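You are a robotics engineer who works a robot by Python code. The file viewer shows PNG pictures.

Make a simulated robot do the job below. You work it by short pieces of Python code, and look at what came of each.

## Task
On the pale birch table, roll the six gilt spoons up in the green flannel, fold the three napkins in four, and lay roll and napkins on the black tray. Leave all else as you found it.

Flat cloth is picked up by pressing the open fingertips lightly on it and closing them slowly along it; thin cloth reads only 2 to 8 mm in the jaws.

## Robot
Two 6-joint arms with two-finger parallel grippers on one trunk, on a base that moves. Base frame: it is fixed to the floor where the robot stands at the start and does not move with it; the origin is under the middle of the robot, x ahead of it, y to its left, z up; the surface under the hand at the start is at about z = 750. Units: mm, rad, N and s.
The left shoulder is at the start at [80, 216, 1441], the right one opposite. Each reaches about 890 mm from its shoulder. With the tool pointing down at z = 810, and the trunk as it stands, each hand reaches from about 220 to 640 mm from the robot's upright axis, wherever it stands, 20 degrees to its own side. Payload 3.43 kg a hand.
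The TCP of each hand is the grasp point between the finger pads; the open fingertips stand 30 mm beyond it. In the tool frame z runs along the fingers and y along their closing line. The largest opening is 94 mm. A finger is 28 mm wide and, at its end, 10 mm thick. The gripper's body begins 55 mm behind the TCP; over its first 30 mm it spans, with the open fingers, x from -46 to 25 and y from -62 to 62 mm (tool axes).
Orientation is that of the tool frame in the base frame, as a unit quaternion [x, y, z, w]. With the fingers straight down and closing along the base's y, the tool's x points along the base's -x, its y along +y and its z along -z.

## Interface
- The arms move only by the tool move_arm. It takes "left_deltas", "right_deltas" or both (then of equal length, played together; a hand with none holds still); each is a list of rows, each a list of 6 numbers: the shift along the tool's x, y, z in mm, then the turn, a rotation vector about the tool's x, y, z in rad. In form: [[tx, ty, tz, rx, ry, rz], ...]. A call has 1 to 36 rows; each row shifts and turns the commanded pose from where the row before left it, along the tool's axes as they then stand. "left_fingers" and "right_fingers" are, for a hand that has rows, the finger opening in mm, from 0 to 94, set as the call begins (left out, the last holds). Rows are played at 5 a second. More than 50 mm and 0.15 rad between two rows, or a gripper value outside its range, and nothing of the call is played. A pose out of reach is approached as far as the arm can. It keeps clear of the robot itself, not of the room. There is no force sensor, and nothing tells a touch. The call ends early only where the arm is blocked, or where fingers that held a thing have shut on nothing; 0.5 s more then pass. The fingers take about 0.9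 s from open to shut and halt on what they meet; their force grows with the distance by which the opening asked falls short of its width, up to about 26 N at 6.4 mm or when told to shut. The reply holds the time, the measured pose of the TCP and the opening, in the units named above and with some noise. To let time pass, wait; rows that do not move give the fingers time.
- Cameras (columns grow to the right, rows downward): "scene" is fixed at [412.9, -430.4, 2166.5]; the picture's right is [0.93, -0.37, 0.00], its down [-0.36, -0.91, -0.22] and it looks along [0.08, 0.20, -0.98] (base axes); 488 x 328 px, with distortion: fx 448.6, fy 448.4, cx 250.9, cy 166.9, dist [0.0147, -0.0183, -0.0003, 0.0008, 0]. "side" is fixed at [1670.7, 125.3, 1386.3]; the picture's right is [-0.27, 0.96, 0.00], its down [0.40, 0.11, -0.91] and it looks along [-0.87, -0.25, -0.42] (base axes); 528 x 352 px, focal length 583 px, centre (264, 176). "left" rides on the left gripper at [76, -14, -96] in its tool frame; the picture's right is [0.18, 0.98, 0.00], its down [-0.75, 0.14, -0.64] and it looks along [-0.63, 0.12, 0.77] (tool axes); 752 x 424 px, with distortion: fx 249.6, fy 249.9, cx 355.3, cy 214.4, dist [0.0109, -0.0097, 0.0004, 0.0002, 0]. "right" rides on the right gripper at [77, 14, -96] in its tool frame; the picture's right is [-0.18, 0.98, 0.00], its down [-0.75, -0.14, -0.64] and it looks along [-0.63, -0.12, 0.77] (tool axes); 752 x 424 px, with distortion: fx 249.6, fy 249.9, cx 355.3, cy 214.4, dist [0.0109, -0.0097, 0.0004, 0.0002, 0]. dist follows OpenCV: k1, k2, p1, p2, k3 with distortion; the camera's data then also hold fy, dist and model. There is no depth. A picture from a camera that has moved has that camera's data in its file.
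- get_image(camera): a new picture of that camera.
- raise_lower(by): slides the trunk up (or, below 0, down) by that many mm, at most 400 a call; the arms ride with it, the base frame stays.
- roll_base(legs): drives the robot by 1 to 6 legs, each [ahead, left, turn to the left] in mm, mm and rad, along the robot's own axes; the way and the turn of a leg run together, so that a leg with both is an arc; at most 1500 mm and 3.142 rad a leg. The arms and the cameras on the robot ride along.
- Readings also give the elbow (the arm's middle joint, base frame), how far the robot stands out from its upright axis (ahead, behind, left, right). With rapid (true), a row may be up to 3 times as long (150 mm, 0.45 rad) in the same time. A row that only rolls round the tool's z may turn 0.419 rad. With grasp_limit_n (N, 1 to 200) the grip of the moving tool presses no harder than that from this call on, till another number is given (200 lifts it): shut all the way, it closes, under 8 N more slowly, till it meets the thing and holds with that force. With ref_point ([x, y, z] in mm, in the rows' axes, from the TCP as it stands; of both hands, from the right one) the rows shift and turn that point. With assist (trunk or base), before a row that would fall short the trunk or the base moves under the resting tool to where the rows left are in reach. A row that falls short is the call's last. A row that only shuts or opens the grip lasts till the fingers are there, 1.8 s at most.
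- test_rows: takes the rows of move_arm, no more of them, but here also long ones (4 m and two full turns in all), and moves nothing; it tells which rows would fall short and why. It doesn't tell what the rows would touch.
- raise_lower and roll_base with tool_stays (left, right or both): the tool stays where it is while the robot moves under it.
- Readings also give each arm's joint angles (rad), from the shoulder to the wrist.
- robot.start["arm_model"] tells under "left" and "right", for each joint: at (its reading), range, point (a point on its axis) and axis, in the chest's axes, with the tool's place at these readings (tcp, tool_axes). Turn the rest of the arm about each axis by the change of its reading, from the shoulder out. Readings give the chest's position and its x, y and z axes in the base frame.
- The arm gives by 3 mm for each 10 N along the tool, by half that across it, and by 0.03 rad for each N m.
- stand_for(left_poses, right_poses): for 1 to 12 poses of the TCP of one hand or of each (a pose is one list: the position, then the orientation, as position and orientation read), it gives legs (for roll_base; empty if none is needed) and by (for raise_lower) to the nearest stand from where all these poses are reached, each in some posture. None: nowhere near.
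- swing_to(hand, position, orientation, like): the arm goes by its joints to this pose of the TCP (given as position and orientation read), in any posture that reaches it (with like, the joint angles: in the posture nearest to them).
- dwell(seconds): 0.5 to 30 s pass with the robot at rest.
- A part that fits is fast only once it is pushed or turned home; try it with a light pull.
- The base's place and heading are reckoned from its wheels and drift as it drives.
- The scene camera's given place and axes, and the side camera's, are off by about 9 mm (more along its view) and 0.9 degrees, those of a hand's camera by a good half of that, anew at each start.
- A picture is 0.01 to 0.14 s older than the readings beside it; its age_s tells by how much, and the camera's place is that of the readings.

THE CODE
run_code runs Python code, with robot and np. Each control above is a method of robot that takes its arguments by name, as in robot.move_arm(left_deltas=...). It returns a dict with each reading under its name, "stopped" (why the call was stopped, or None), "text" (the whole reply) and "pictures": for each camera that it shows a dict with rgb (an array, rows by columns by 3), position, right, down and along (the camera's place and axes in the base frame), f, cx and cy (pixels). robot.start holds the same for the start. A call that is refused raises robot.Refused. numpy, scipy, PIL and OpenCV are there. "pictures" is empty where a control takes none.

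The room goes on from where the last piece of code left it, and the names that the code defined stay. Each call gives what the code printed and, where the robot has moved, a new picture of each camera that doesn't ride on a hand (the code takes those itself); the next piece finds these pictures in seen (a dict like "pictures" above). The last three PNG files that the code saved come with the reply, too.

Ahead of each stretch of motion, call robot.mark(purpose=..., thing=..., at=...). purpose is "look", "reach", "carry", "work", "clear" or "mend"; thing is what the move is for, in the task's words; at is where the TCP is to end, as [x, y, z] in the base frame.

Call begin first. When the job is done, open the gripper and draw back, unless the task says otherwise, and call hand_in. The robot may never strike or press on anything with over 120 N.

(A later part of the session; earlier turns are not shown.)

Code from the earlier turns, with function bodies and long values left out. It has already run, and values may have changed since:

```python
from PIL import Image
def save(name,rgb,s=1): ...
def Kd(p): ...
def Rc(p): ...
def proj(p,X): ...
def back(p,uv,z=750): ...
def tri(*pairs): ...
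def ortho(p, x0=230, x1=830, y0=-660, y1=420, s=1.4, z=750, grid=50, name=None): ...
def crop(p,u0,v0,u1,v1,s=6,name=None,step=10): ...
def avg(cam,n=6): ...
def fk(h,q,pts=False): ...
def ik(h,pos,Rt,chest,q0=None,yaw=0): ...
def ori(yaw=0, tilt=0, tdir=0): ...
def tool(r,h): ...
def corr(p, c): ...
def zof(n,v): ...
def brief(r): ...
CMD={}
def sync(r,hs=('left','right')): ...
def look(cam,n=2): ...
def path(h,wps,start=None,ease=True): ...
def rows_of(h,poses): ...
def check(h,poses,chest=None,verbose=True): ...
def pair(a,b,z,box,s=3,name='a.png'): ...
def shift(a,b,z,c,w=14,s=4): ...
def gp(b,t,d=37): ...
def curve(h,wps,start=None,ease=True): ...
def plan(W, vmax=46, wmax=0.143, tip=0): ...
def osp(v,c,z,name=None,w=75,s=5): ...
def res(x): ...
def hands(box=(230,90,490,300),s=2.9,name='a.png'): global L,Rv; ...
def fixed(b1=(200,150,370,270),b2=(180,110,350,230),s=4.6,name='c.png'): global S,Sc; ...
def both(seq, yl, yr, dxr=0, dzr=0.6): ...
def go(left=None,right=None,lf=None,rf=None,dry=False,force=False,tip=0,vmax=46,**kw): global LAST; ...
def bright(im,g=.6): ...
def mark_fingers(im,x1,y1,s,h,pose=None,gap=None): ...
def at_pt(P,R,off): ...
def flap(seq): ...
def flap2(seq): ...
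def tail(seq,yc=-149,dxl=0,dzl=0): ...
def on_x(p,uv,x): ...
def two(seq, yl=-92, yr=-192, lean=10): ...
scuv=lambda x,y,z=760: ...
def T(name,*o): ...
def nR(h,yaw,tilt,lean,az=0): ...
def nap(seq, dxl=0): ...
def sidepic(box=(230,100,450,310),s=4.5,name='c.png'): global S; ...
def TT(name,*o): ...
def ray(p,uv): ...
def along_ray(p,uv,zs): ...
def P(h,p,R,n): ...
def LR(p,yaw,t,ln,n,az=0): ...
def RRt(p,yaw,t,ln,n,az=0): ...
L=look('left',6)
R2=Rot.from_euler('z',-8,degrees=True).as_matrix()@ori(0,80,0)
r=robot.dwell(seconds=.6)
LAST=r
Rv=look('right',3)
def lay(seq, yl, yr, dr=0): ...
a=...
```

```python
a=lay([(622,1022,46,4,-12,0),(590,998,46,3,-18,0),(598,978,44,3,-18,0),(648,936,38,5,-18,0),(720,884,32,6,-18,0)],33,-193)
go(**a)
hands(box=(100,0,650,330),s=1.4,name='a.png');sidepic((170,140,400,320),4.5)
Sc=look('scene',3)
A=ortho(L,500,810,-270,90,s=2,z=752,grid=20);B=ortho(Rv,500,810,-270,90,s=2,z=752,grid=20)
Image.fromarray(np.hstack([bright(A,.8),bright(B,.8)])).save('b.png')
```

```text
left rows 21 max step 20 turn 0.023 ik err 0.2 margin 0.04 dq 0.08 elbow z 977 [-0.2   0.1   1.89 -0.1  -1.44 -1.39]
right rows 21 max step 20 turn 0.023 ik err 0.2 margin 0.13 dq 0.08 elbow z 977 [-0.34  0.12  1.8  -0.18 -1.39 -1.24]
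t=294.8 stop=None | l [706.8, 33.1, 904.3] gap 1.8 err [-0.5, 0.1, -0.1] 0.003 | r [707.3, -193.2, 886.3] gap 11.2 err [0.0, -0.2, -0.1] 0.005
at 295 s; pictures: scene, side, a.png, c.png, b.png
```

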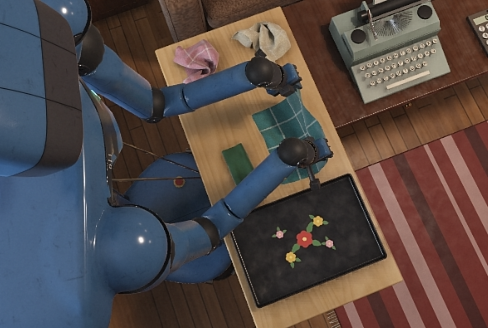

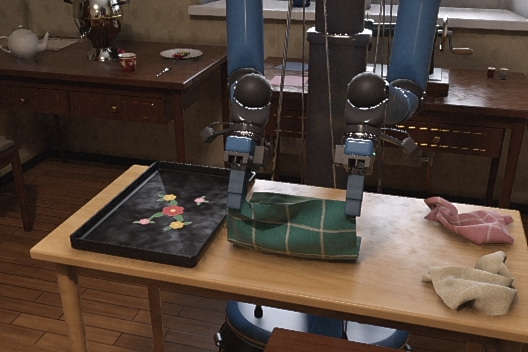

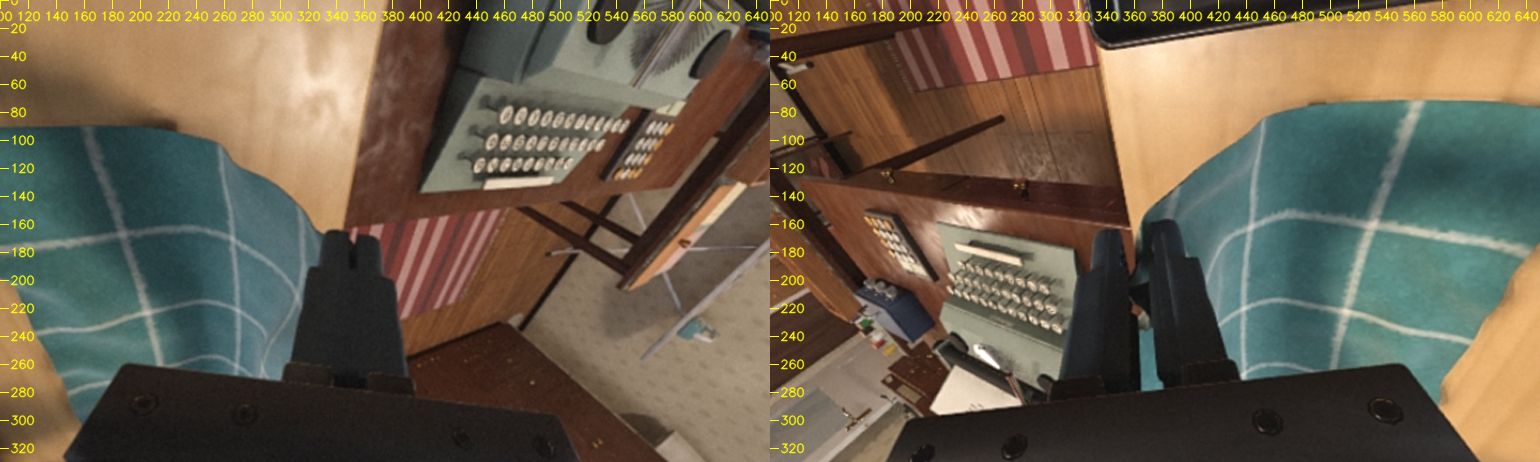

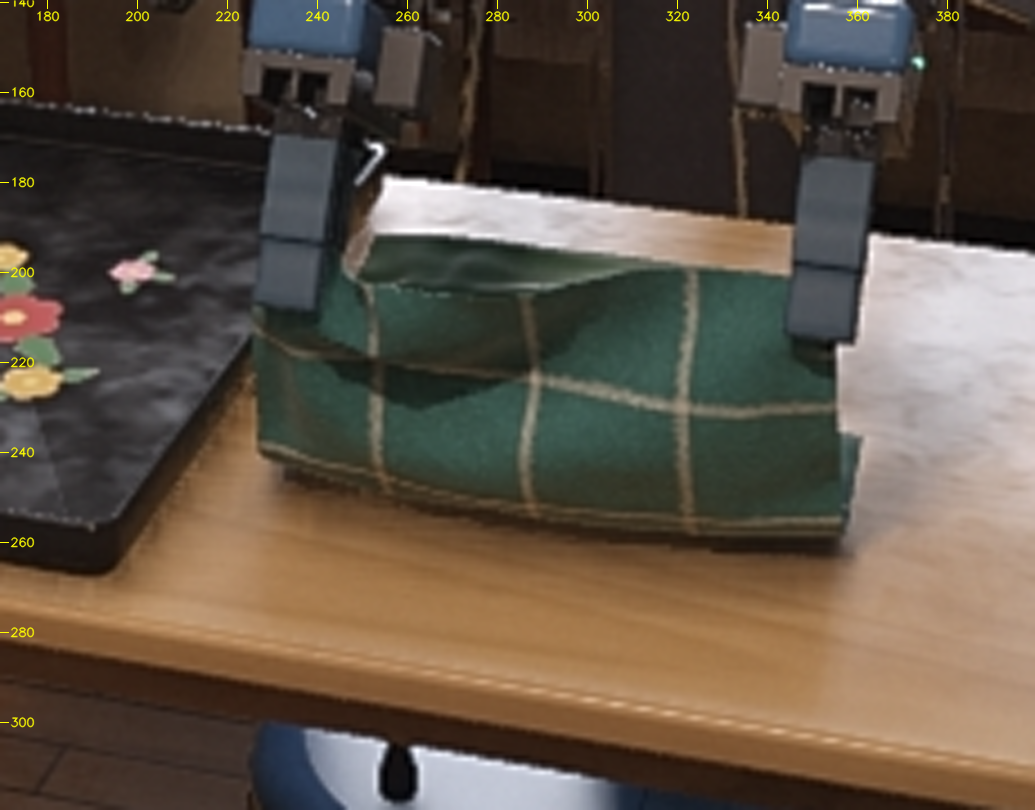

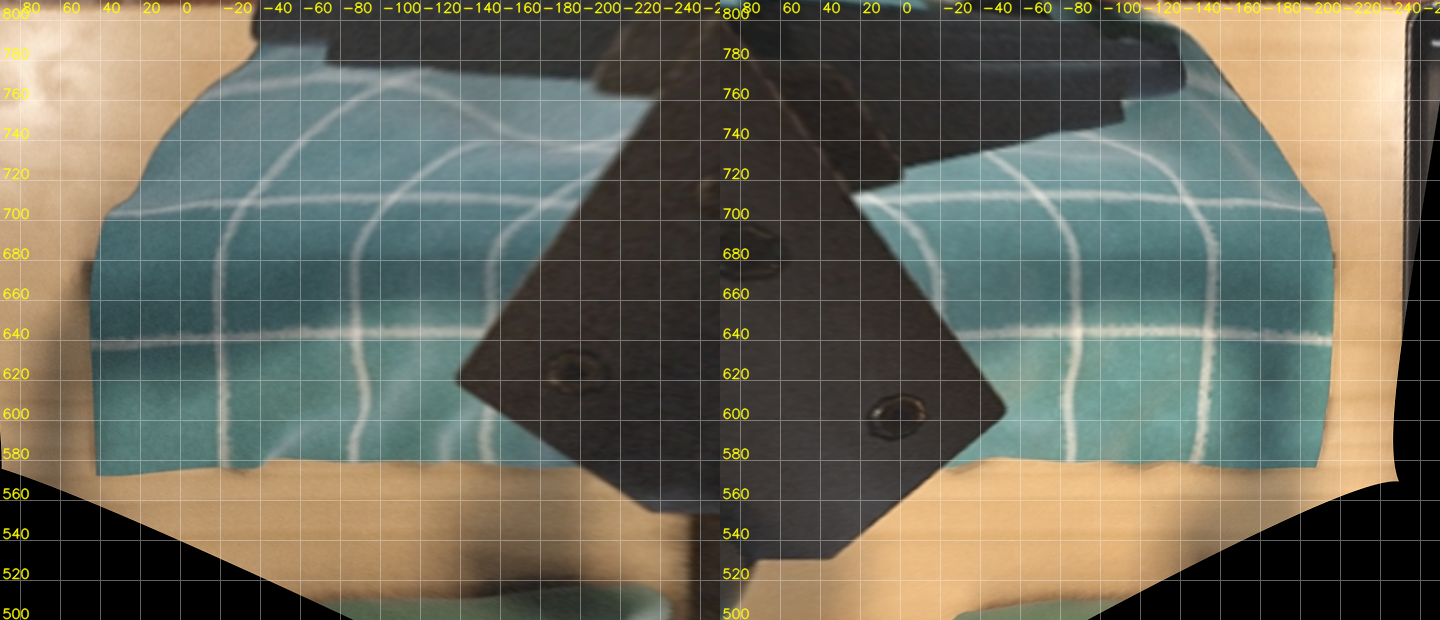

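```python
a=lay([(678,868,36,4,-15,6),(632,833,40,4,-10,13),(602,797,42,4,-4,18),(591,774,42,4,1,19)],34,-194)
go(**a)
hands(box=(100,0,650,330),s=1.4,name='a.png');sidepic((190,160,400,300),6)
A=ortho(L,520,760,-250,80,s=2.3,z=755,grid=20);B=ortho(Rv,520,760,-250,80,s=2.3,z=755,grid=20)
Image.fromarray(np.hstack([bright(A,.8),bright(B,.8)])).save('b.png')
```

```text
left rows 16 max step 16 turn 0.023 ik err 0.2 margin 0.54 dq 0.06 elbow z 977 [-0.34 -0.36  1.91 -0.29 -0.86 -1.12]
right rows 16 max step 14 turn 0.023 ik err 0.2 margin 0.62 dq 0.05 elbow z 977 [-0.52 -0.26  1.83 -0.42 -0.96 -0.92]
t=298.6 stop=None | l [574.5, 34.3, 792.2] gap 1.8 err [-0.4, 0.3, 0.4] 0.006 | r [593.7, -194.6, 792.8] gap 11.2 err [-0.2, -0.6, -0.0] 0.005
at 299 s; pictures: scene, side, a.png, c.png, b.png
```

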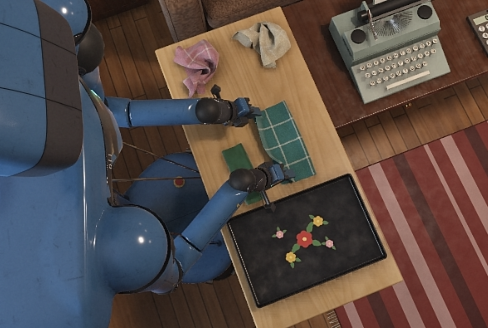

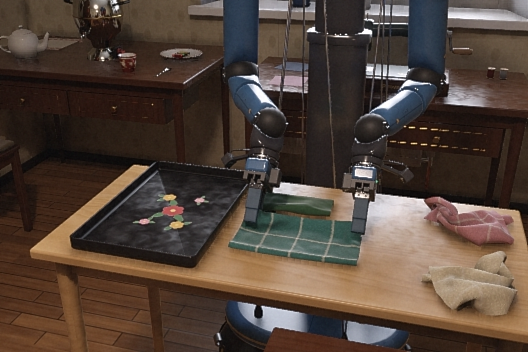

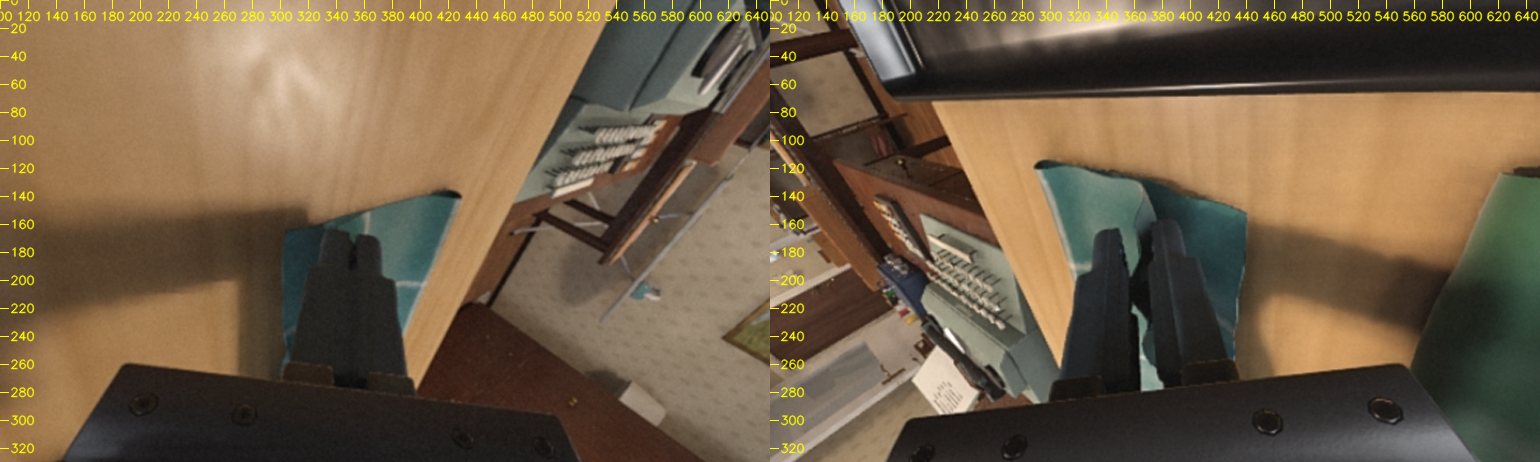

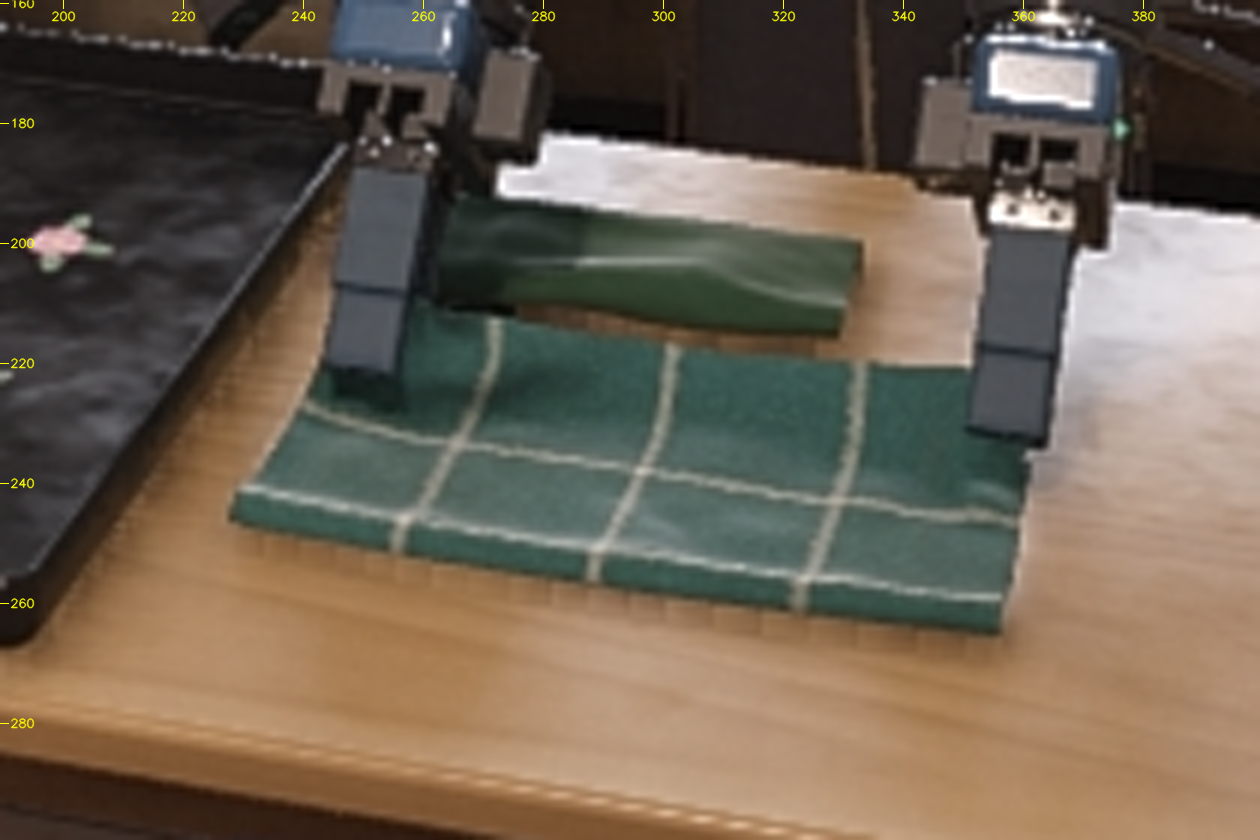

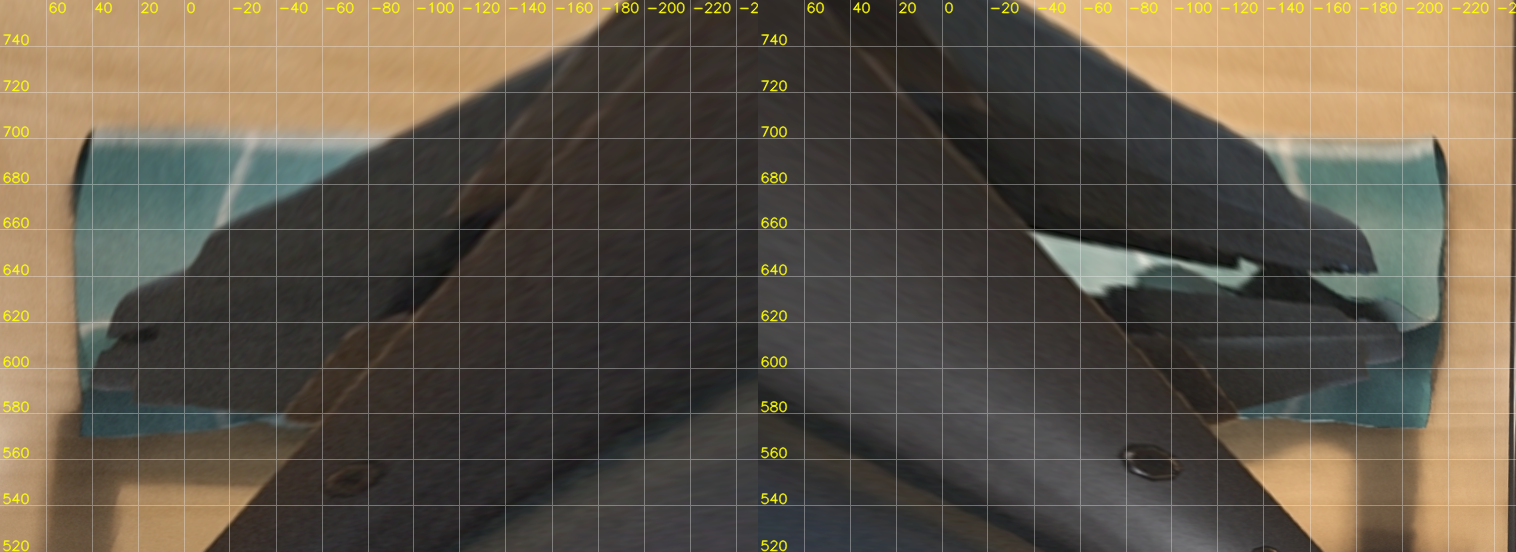

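```python
robot.mark(purpose='clear',thing='teal napkin',at=[560,70,850])
a=lay([(594,772,42,2,2,19)],34,-194)
go(**a,lf=16,rf=24,grasp_limit_n=200)
go(left=[LR([578,46,787],90,42,0,3),LR([575,62,830],90,34,0,4)],right=[RRt([592,-203,794],90,42,0,3),RRt([580,-212,835],90,34,0,4)])
hands(box=(100,0,650,330),s=1.4,name='a.png');sidepic((190,160,400,300),6)
Sc=look('scene',6)
A=ortho(L,520,760,-250,80,s=2.3,z=755,grid=20);B=ortho(Sc,520,760,-250,80,s=2.3,z=755,grid=20)
Image.fromarray(np.hstack([bright(A,.8),bright(B,.8)])).save('b.png')
```

```text
t=299.6 stop=None | l [577.5, 33.2, 790.0] gap 15.8 err [-0.4, -0.8, 0.2] 0.006 | r [597.3, -194.0, 792.0] gap 24.2 err [0.4, 0.0, 0.2] 0.006
left rows 7 max step 16 turn 0.048 ik err 0.2 margin 0.42 dq 0.11 elbow z 989 [-0.21 -0.37  2.15 -0.12 -1.2  -1.36]
right rows 7 max step 15 turn 0.048 ik err 0.2 margin 0.46 dq 0.10 elbow z 981 [-0.46 -0.29  2.11 -0.27 -1.29 -1.1 ]
t=301.3 stop=None | l [561.0, 61.6, 850.2] gap 15.8 err [-0.6, -0.4, 0.3] 0.003 | r [566.3, -212.5, 854.7] gap 24.2 err [-0.3, -0.5, -0.2] 0.003
at 301 s; pictures: scene, side, a.png, c.png, b.png
```

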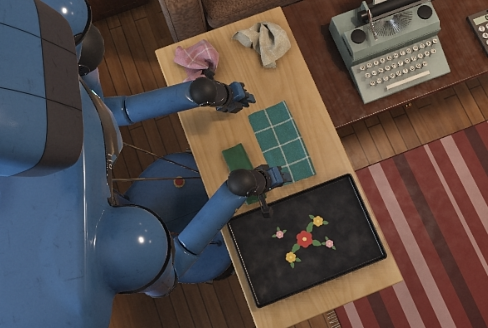

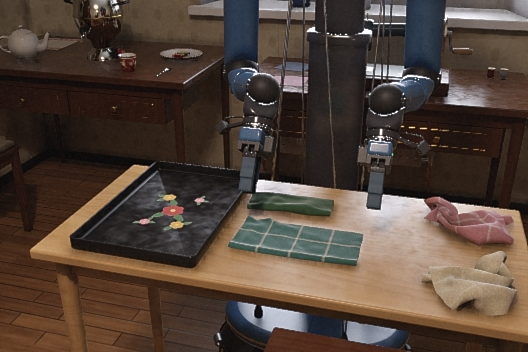

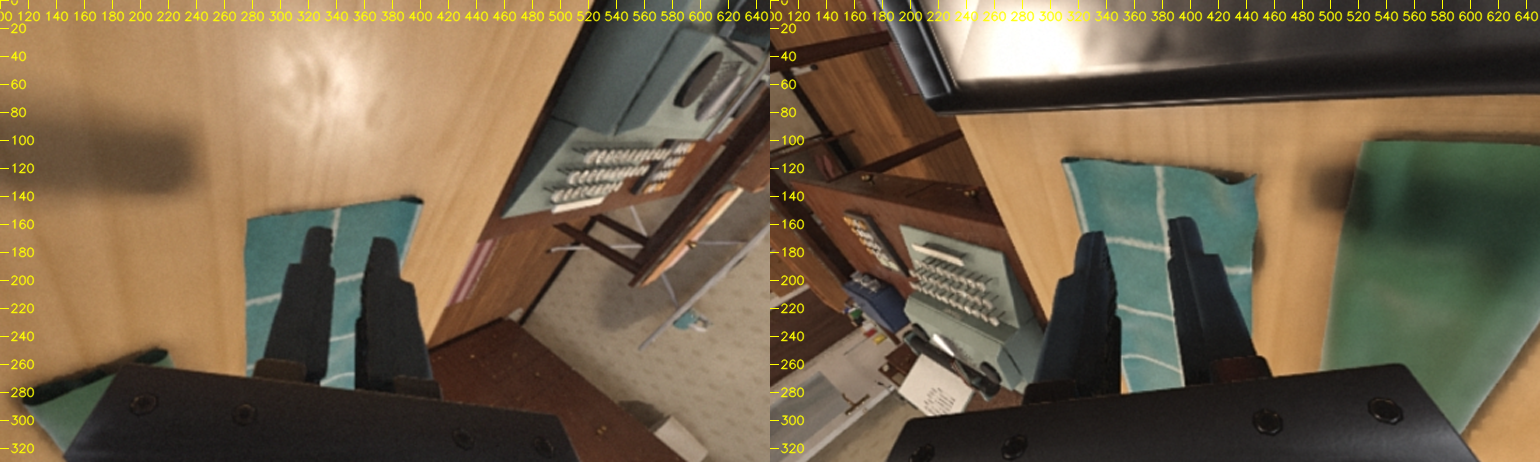

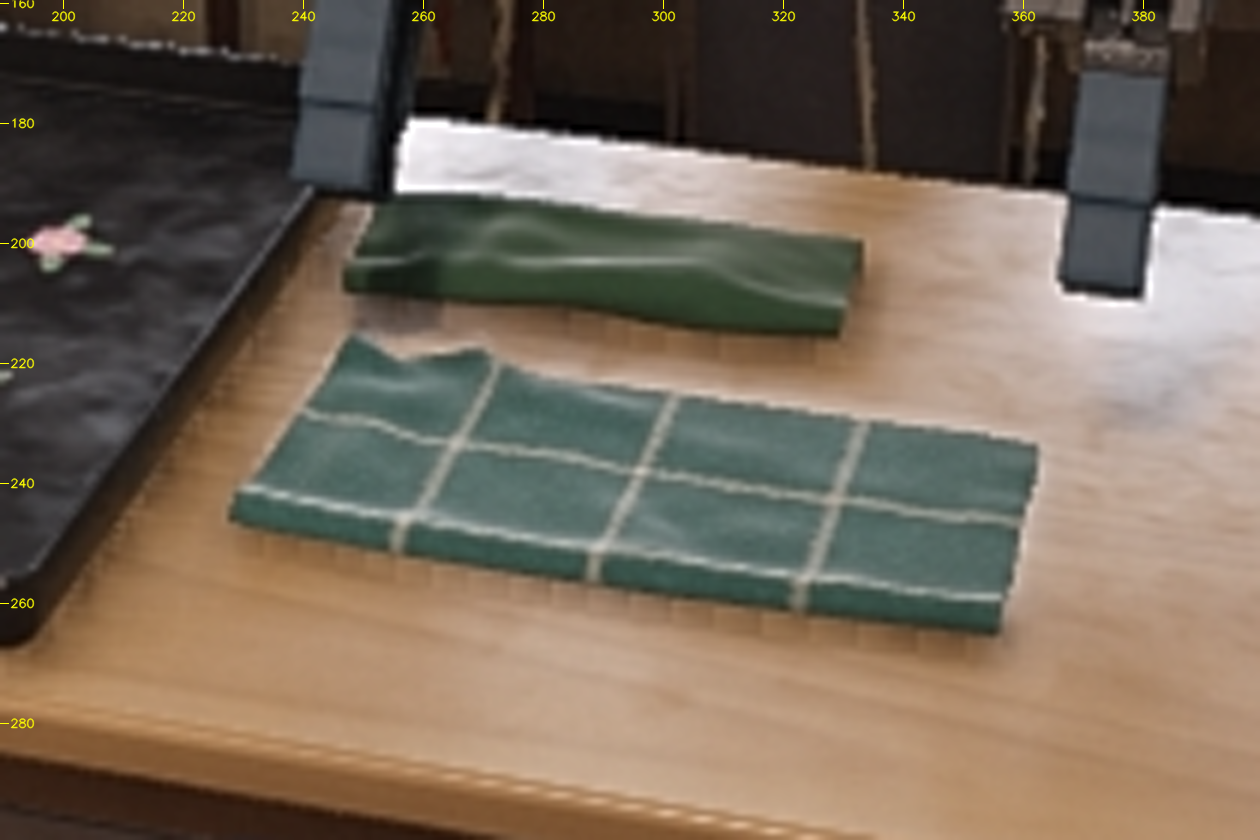

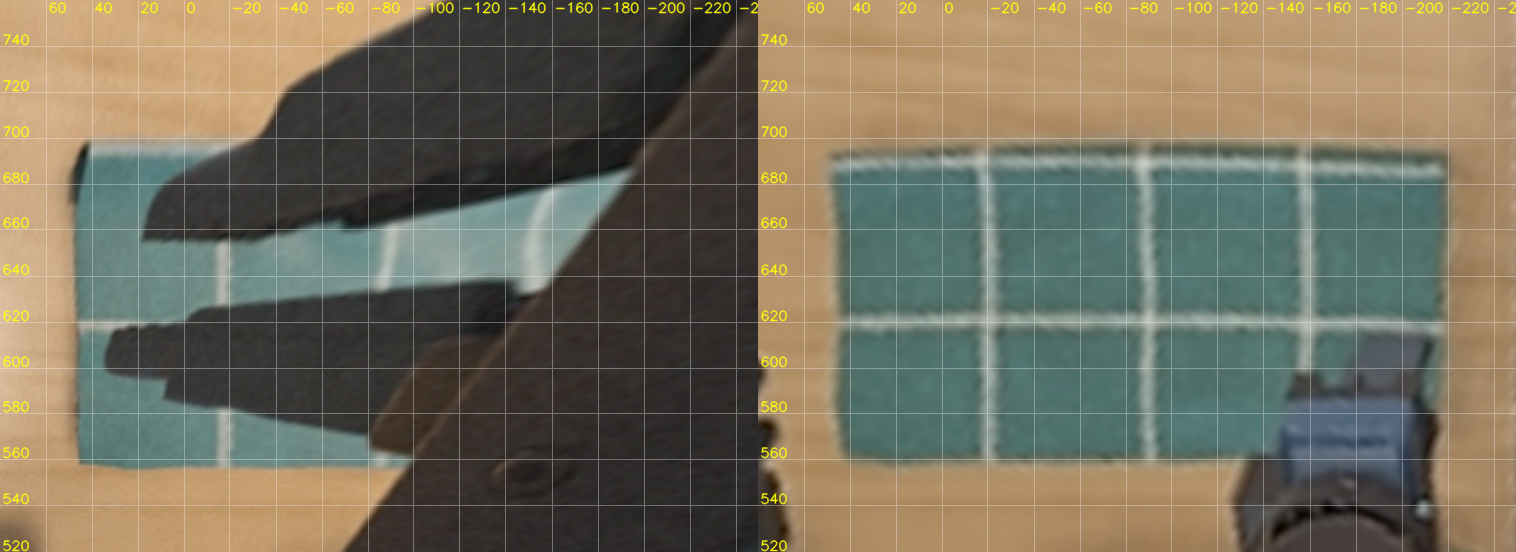

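```python
robot.mark(purpose='reach',thing='teal napkin (left end)',at=[632,21,783])
go(left=[LR([560,160,880],70,24,0,6),LR([570,215,890],45,16,0,7)],
   right=[([600,-110,868],ori(45,14,0),6),([632,10,830],ori(0),6),([632,20,795],ori(0),3)],rf=38,lf=70)
Rv=look('right',4)
B=ortho(Rv,540,720,-60,90,s=5,z=754,grid=10);mark_fingers(B,720,90,5,'right');Image.fromarray(bright(B,.8)).save('b.png')
```

```text
left rows 17 max step 20 turn 0.074 ik err 0.1 margin 0.15 dq 0.08 elbow z 977 [ 0.37 -0.08  2.2   0.1  -1.85 -1.11]
right rows 17 max step 22 turn 0.139 ik err 0.1 margin 0.22 dq 0.16 elbow z 977 [-0.71  0.52  1.02  0.   -1.54  0.71]
t=305.2 stop=None | l [562.9, 214.9, 913.3] gap 69.8 err [-0.5, -0.1, 0.2] 0.003 | r [632.3, 20.0, 794.9] gap 38.2 err [0.3, 0.0, -0.1] 0.004
at 305 s; pictures: scene, side, b.png
```

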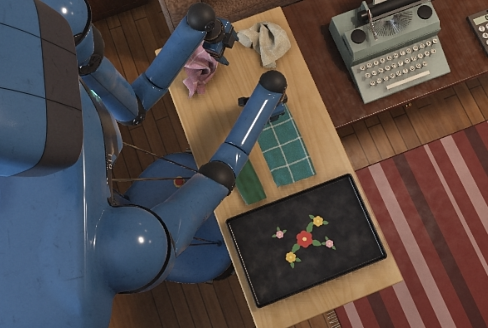

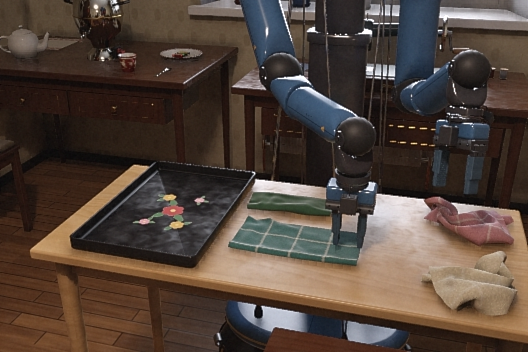

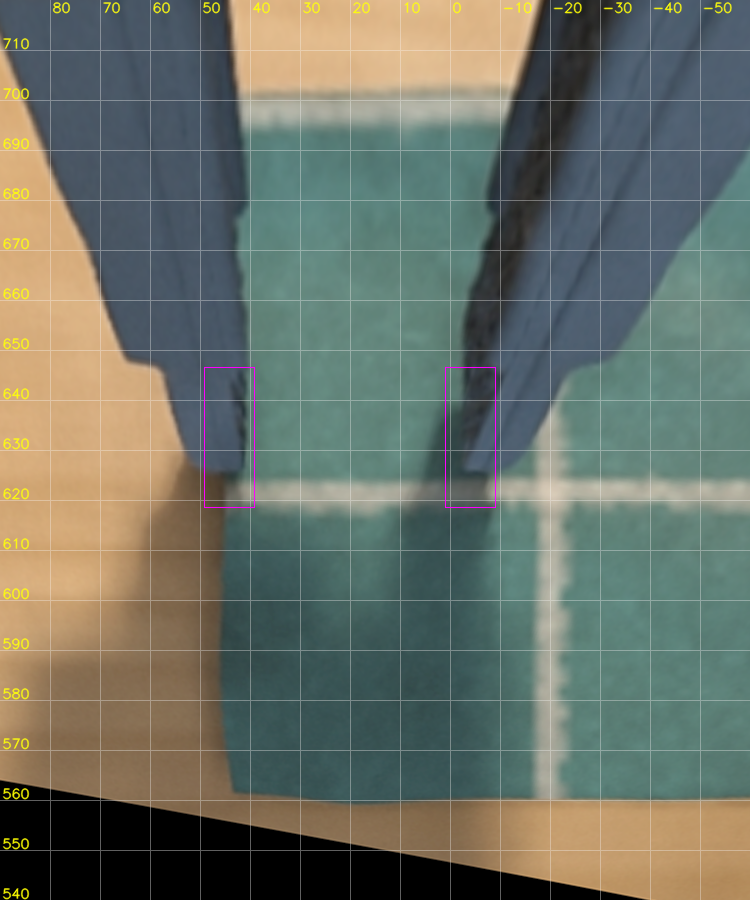

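```python
go(right=[([632,18.5,786],None,2),([632,18.5,782.3],None,3)])
e=LAST['right_position'][2]-782.3;print('press',e)
if e<.7:
    go(right=[([632,18.5,781.3],None,2)]);print(LAST['right_position'])
z=CMD['right'][0][2]
go(right=[([632,6,z],None,13)],rf=0,grasp_limit_n=7.5)
Rv=look('right',3);sidepic((290,200,400,280),9)
Image.fromarray(bright(crop(Rv,270,100,470,280,4.5,step=20),.7)).save('a.png')
```

```text
t=306.4 stop=None | l [562.8, 214.9, 913.4] gap 69.8 err [-0.6, -0.1, 0.3] 0.003 | r [631.9, 18.4, 782.4] gap 38.2 err [-0.1, -0.1, 0.1] 0.004
press 0.10000000000002274
t=306.8 stop=None | l [562.7, 214.8, 913.5] gap 69.8 err [-0.7, -0.2, 0.4] 0.003 | r [632.3, 18.6, 782.1] gap 38.0 err [0.3, 0.1, 0.8] 0.004
[632.3, 18.6, 782.1]
right rows 13 max step 1 turn 0.000 ik err 0.0 margin 0.49 dq 0.01 elbow z 1040 [-0.68  0.5   1.02  0.   -1.52  0.69]
t=312.0 stop=None | l [562.7, 214.9, 913.4] gap 69.8 err [-0.7, -0.1, 0.3] 0.003 | r [632.5, 5.8, 782.0] gap 2.2 err [0.5, -0.2, 0.7] 0.000
at 312 s; pictures: scene, side, c.png, a.png
```

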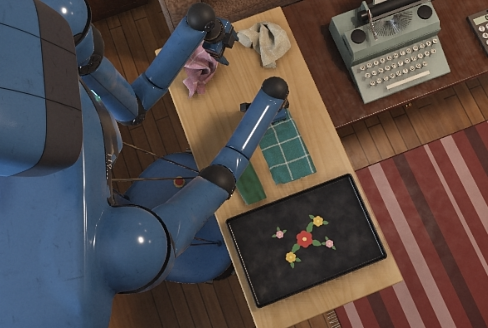

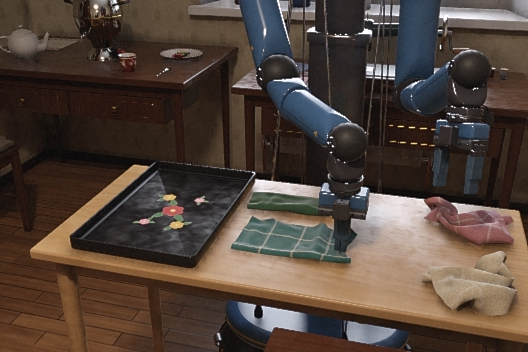

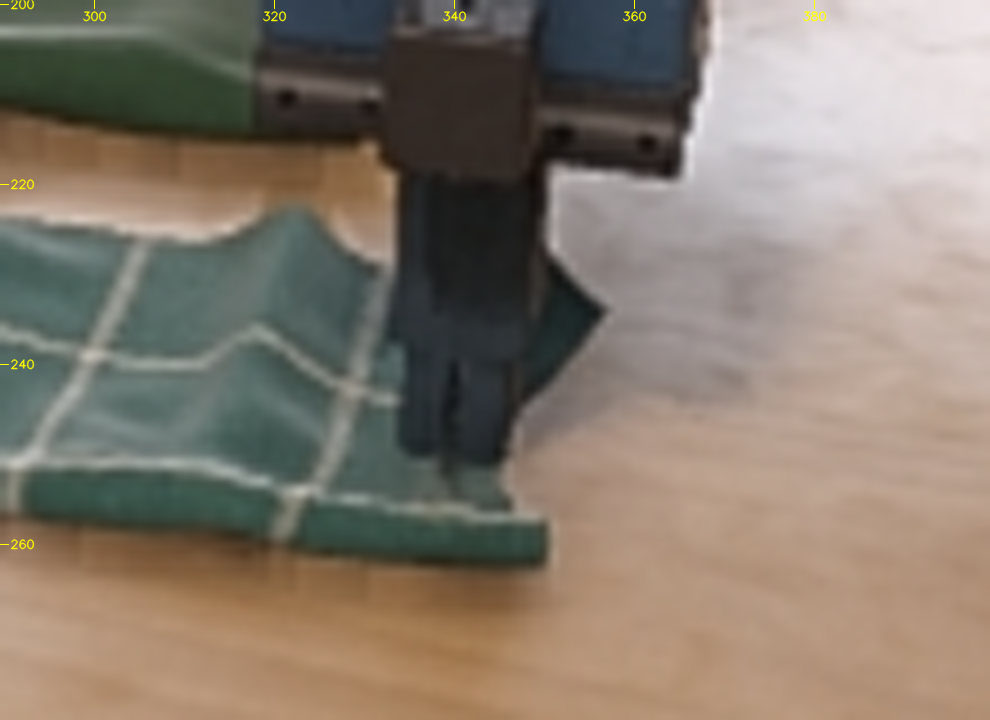

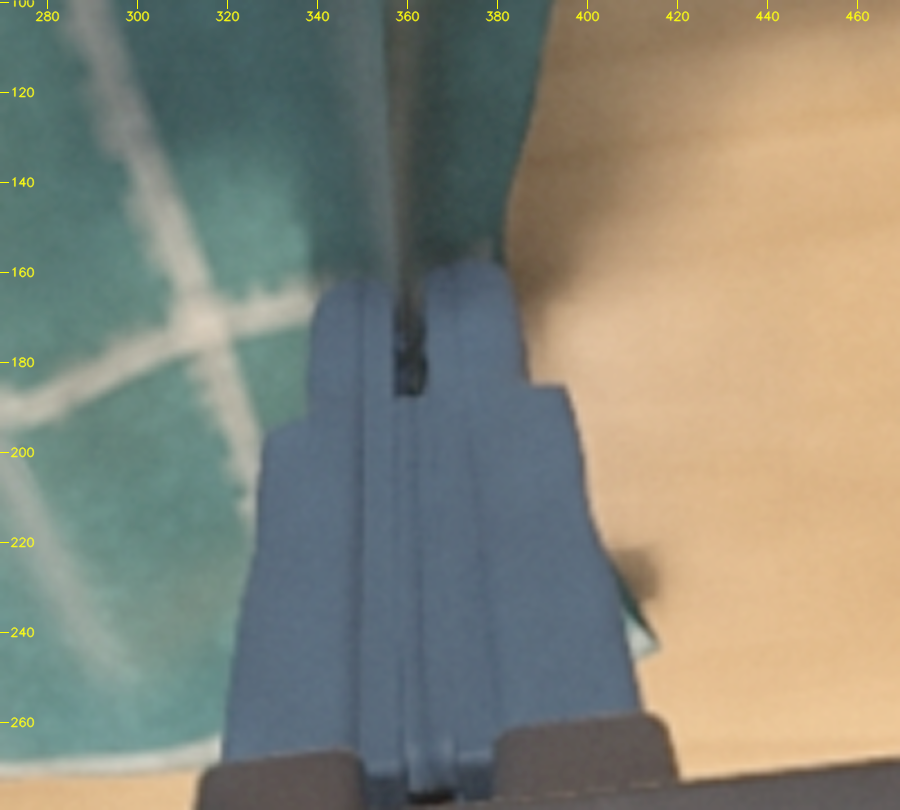

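```python
robot.mark(purpose='work',thing='teal napkin (fold in four)',at=[632,-5,820])
go(right=[([632,5,795],None,2),([632,-6,822],None,3)])
Rv=look('right',3);L=look('left',3);sidepic((280,190,400,280),9)
Image.fromarray(np.hstack([bright(crop(Rv,240,0,500,280,3,step=20),.7),bright(crop(L,280,130,540,410,3,step=20),.7)])).save('a.png')
```

```text
t=313.4 stop=None | l [562.8, 214.9, 913.4] gap 69.8 err [-0.6, -0.1, 0.3] 0.003 | r [631.9, -6.7, 822.2] gap 2.0 err [-0.1, -0.7, 0.2] 0.002
at 313 s; pictures: scene, side, c.png, a.png
```

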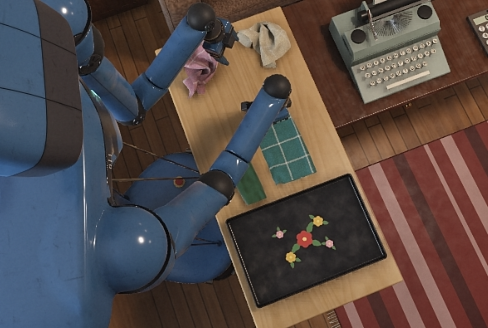

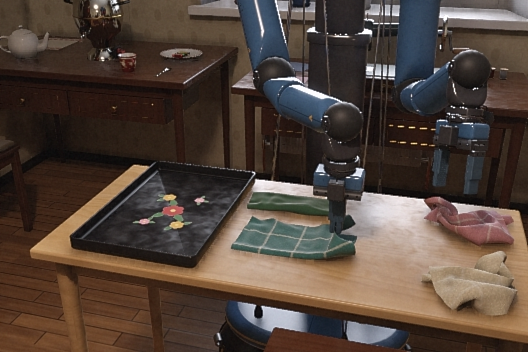

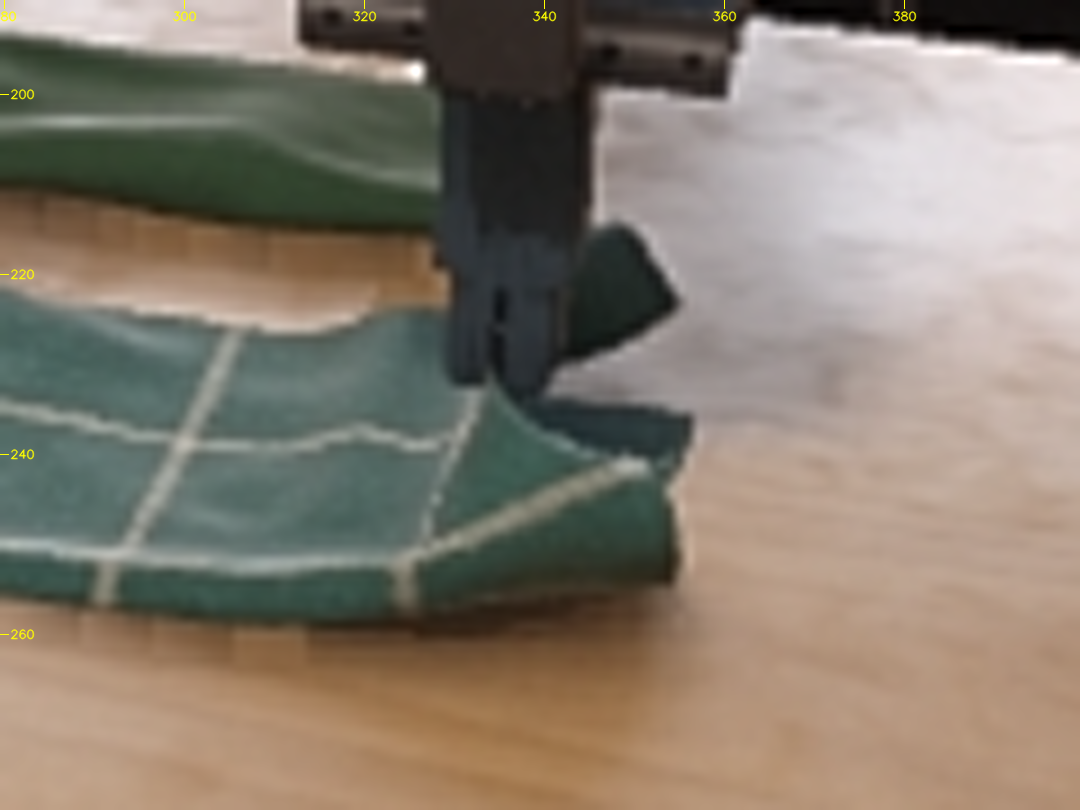

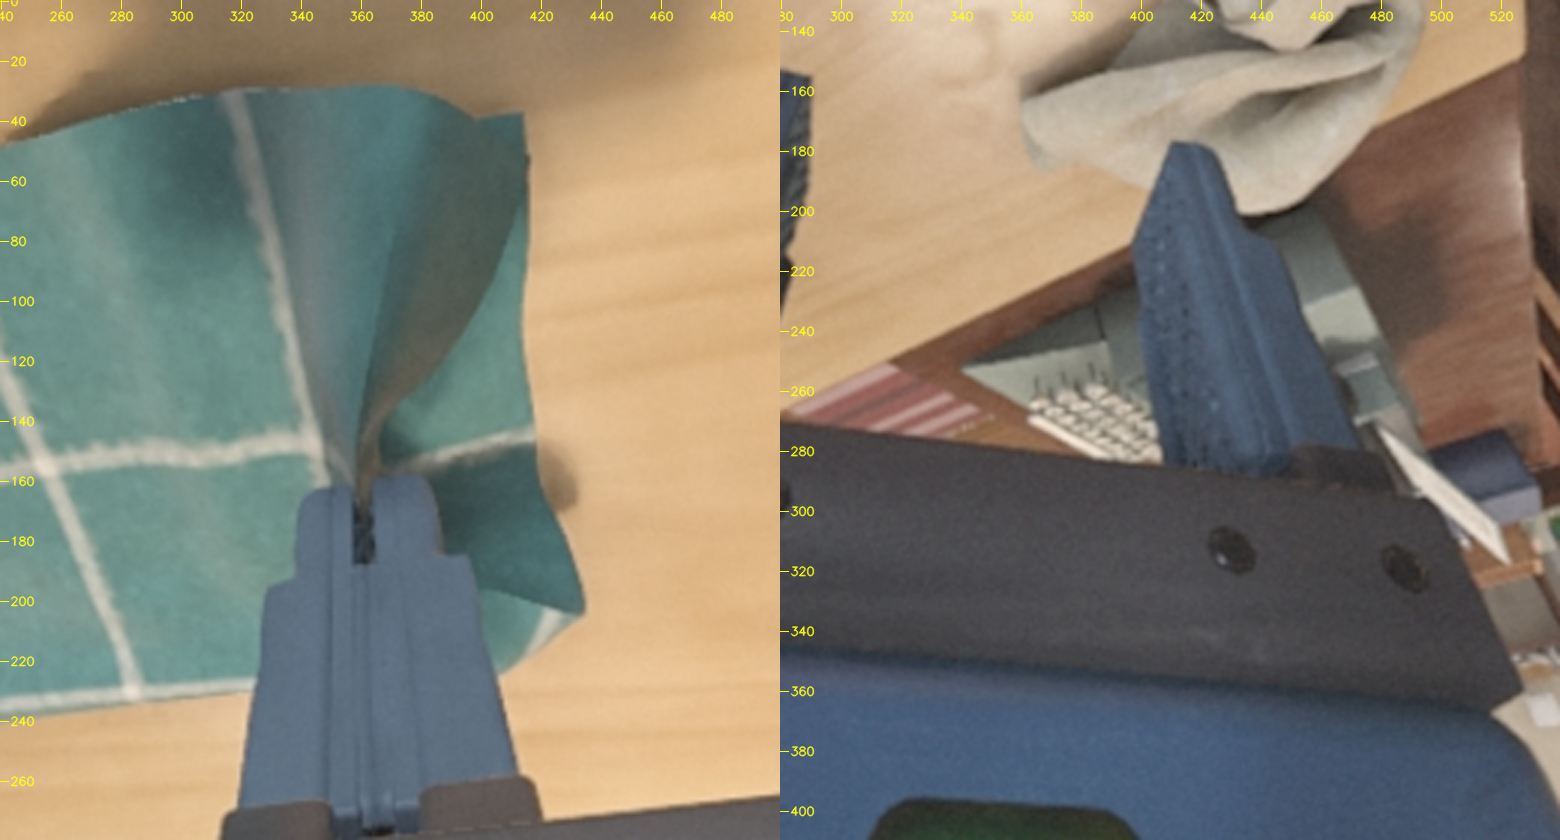

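```python
print(back(Rv,(414,40),751),back(Rv,(414,100),751),back(Rv,(418,150),751))
ye=back(Rv,(418,150),751)[1]
robot.mark(purpose='mend',thing='teal napkin (left end)',at=[632,ye-15,786])
go(right=[([632,ye-44,800],None,3),([632,ye-42,785.5],None,3)])
go(right=[([632,ye-26,788],None,3),([632,ye-14,795],None,3)],rf=36,grasp_limit_n=200)
Rv=look('right',4);sidepic((200,190,400,280),7)
B=ortho(Rv,540,720,-60,90,s=5,z=754,grid=10);mark_fingers(B,720,90,5,'right');Image.fromarray(bright(B,.8)).save('b.png')
```

```text
[574.68846401  31.90042148 751.        ] [606.17566452  30.86767    751.        ] [640.86004635  32.58157701 751.        ]
right rows 6 max step 10 turn 0.000 ik err 0.1 margin 0.35 dq 0.03 elbow z 1031 [-0.66  0.46  1.09  0.   -1.55  0.66]
t=314.9 stop=None | l [562.9, 214.9, 913.3] gap 69.8 err [-0.5, -0.1, 0.2] 0.003 | r [632.5, -9.6, 785.4] gap 2.0 err [0.5, -0.2, -0.1] 0.002
right rows 6 max step 7 turn 0.000 ik err 0.1 margin 0.46 dq 0.02 elbow z 1034 [-0.7   0.52  1.03  0.   -1.55  0.71]
t=316.6 stop=None | l [562.9, 214.9, 913.3] gap 69.8 err [-0.5, -0.1, 0.2] 0.003 | r [631.9, 18.4, 794.5] gap 36.0 err [-0.1, -0.2, -0.5] 0.002
at 317 s; pictures: scene, side, c.png, b.png
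```

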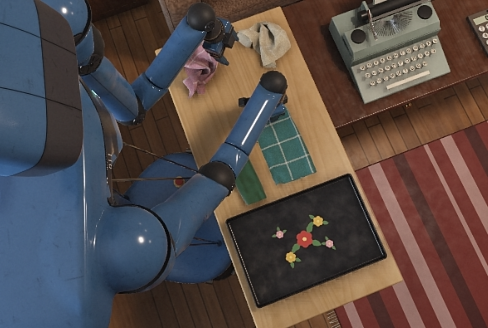

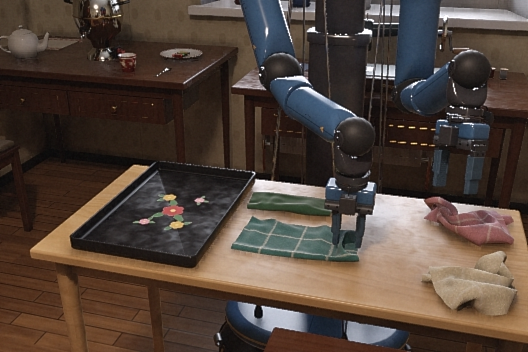

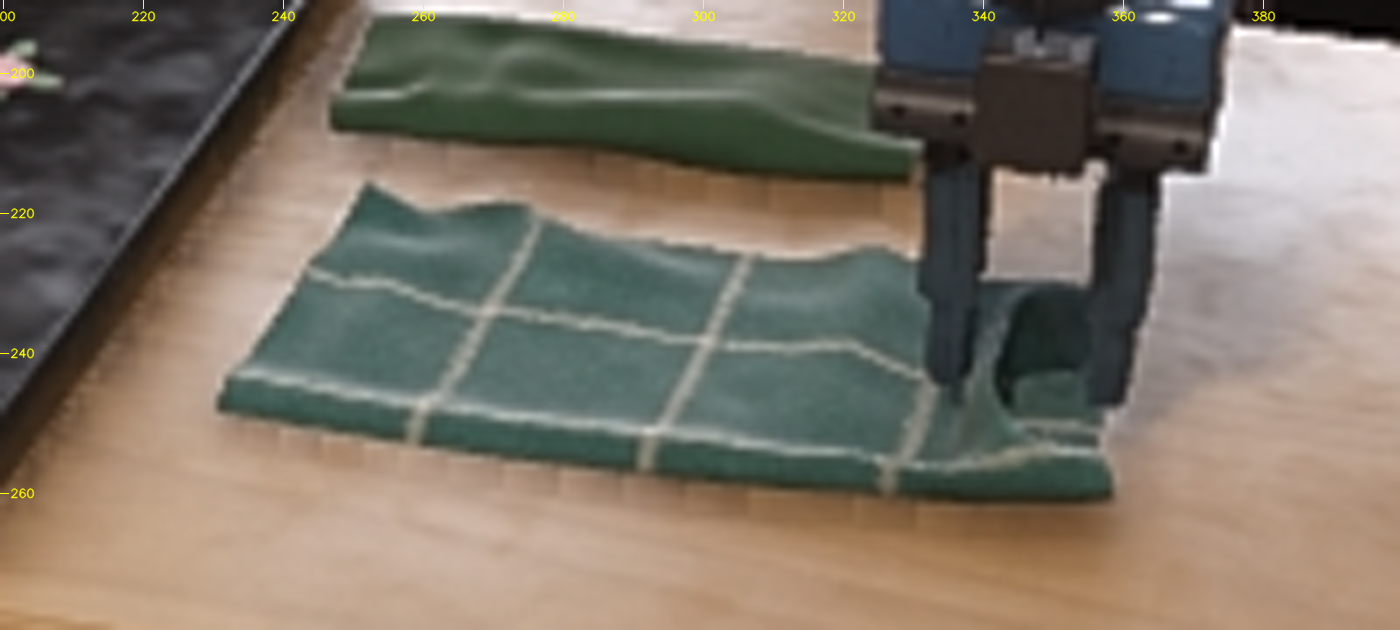

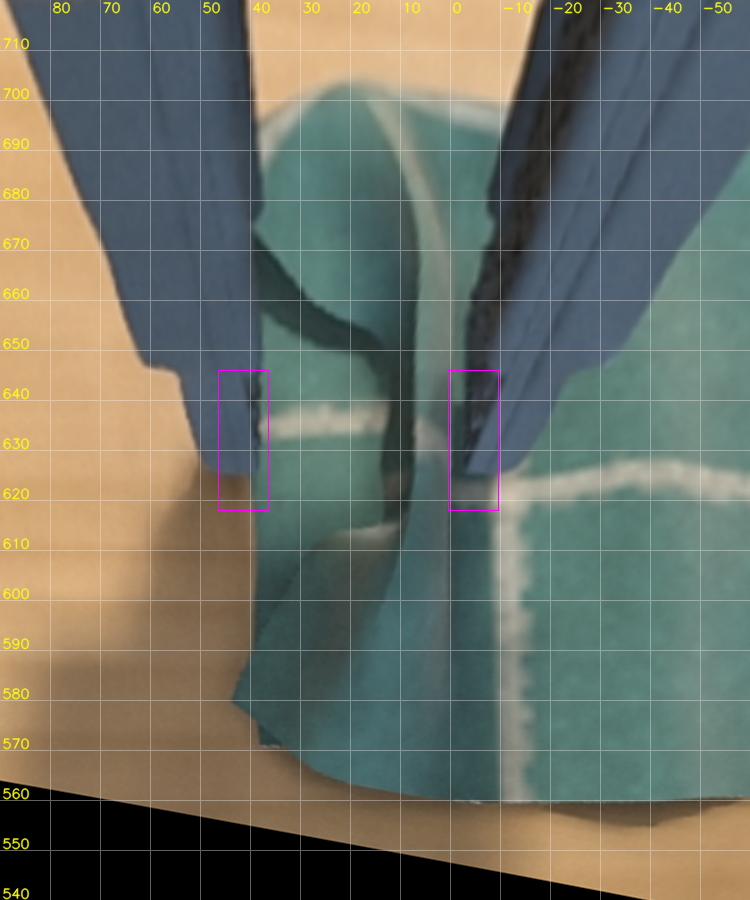

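```python
robot.mark(purpose='mend',thing='teal napkin (left end, both layers)',at=[632,10,780])
go(right=[([632,22,762],ori(0,2.1,-90),2),([632,22,754],None,2),([632,22,749.8],None,3)],rf=46,tip=30)
print(LAST['right_position'])
go(right=[([632,22,749.8],None,2),([632,16,749.8],ori(0,3,-90),8)],rf=28,tip=30,grasp_limit_n=7.5)
Rv=look('right',3);sidepic((290,200,400,280),9)
Image.fromarray(bright(crop(Rv,270,60,470,280,4.5,step=20),.7)).save('a.png')
```

```text
right rows 7 max step 4 turn 0.018 ik err 0.1 margin 0.46 dq 0.04 elbow z 1048 [-0.72  0.56  0.91 -0.03 -1.49  0.73]
t=318.1 stop=None | l [562.5, 214.8, 913.6] gap 69.8 err [-0.9, -0.2, 0.5] 0.003 | r [631.9, 22.9, 781.2] gap 46.0 err [-0.1, -0.2, 1.4] 0.003
[631.9, 22.9, 781.2]
right rows 10 max step 1 turn 0.003 ik err 0.0 margin 0.50 dq 0.01 elbow z 1053 [-0.72  0.56  0.91 -0.04 -1.5   0.72]
t=322.0 stop=None | l [562.7, 215.2, 913.3] gap 69.8 err [-0.7, 0.2, 0.2] 0.003 | r [631.9, 18.8, 781.3] gap 27.2 err [-0.1, 1.2, 1.5] 0.008
at 322 s; pictures: scene, side, c.png, a.png
```

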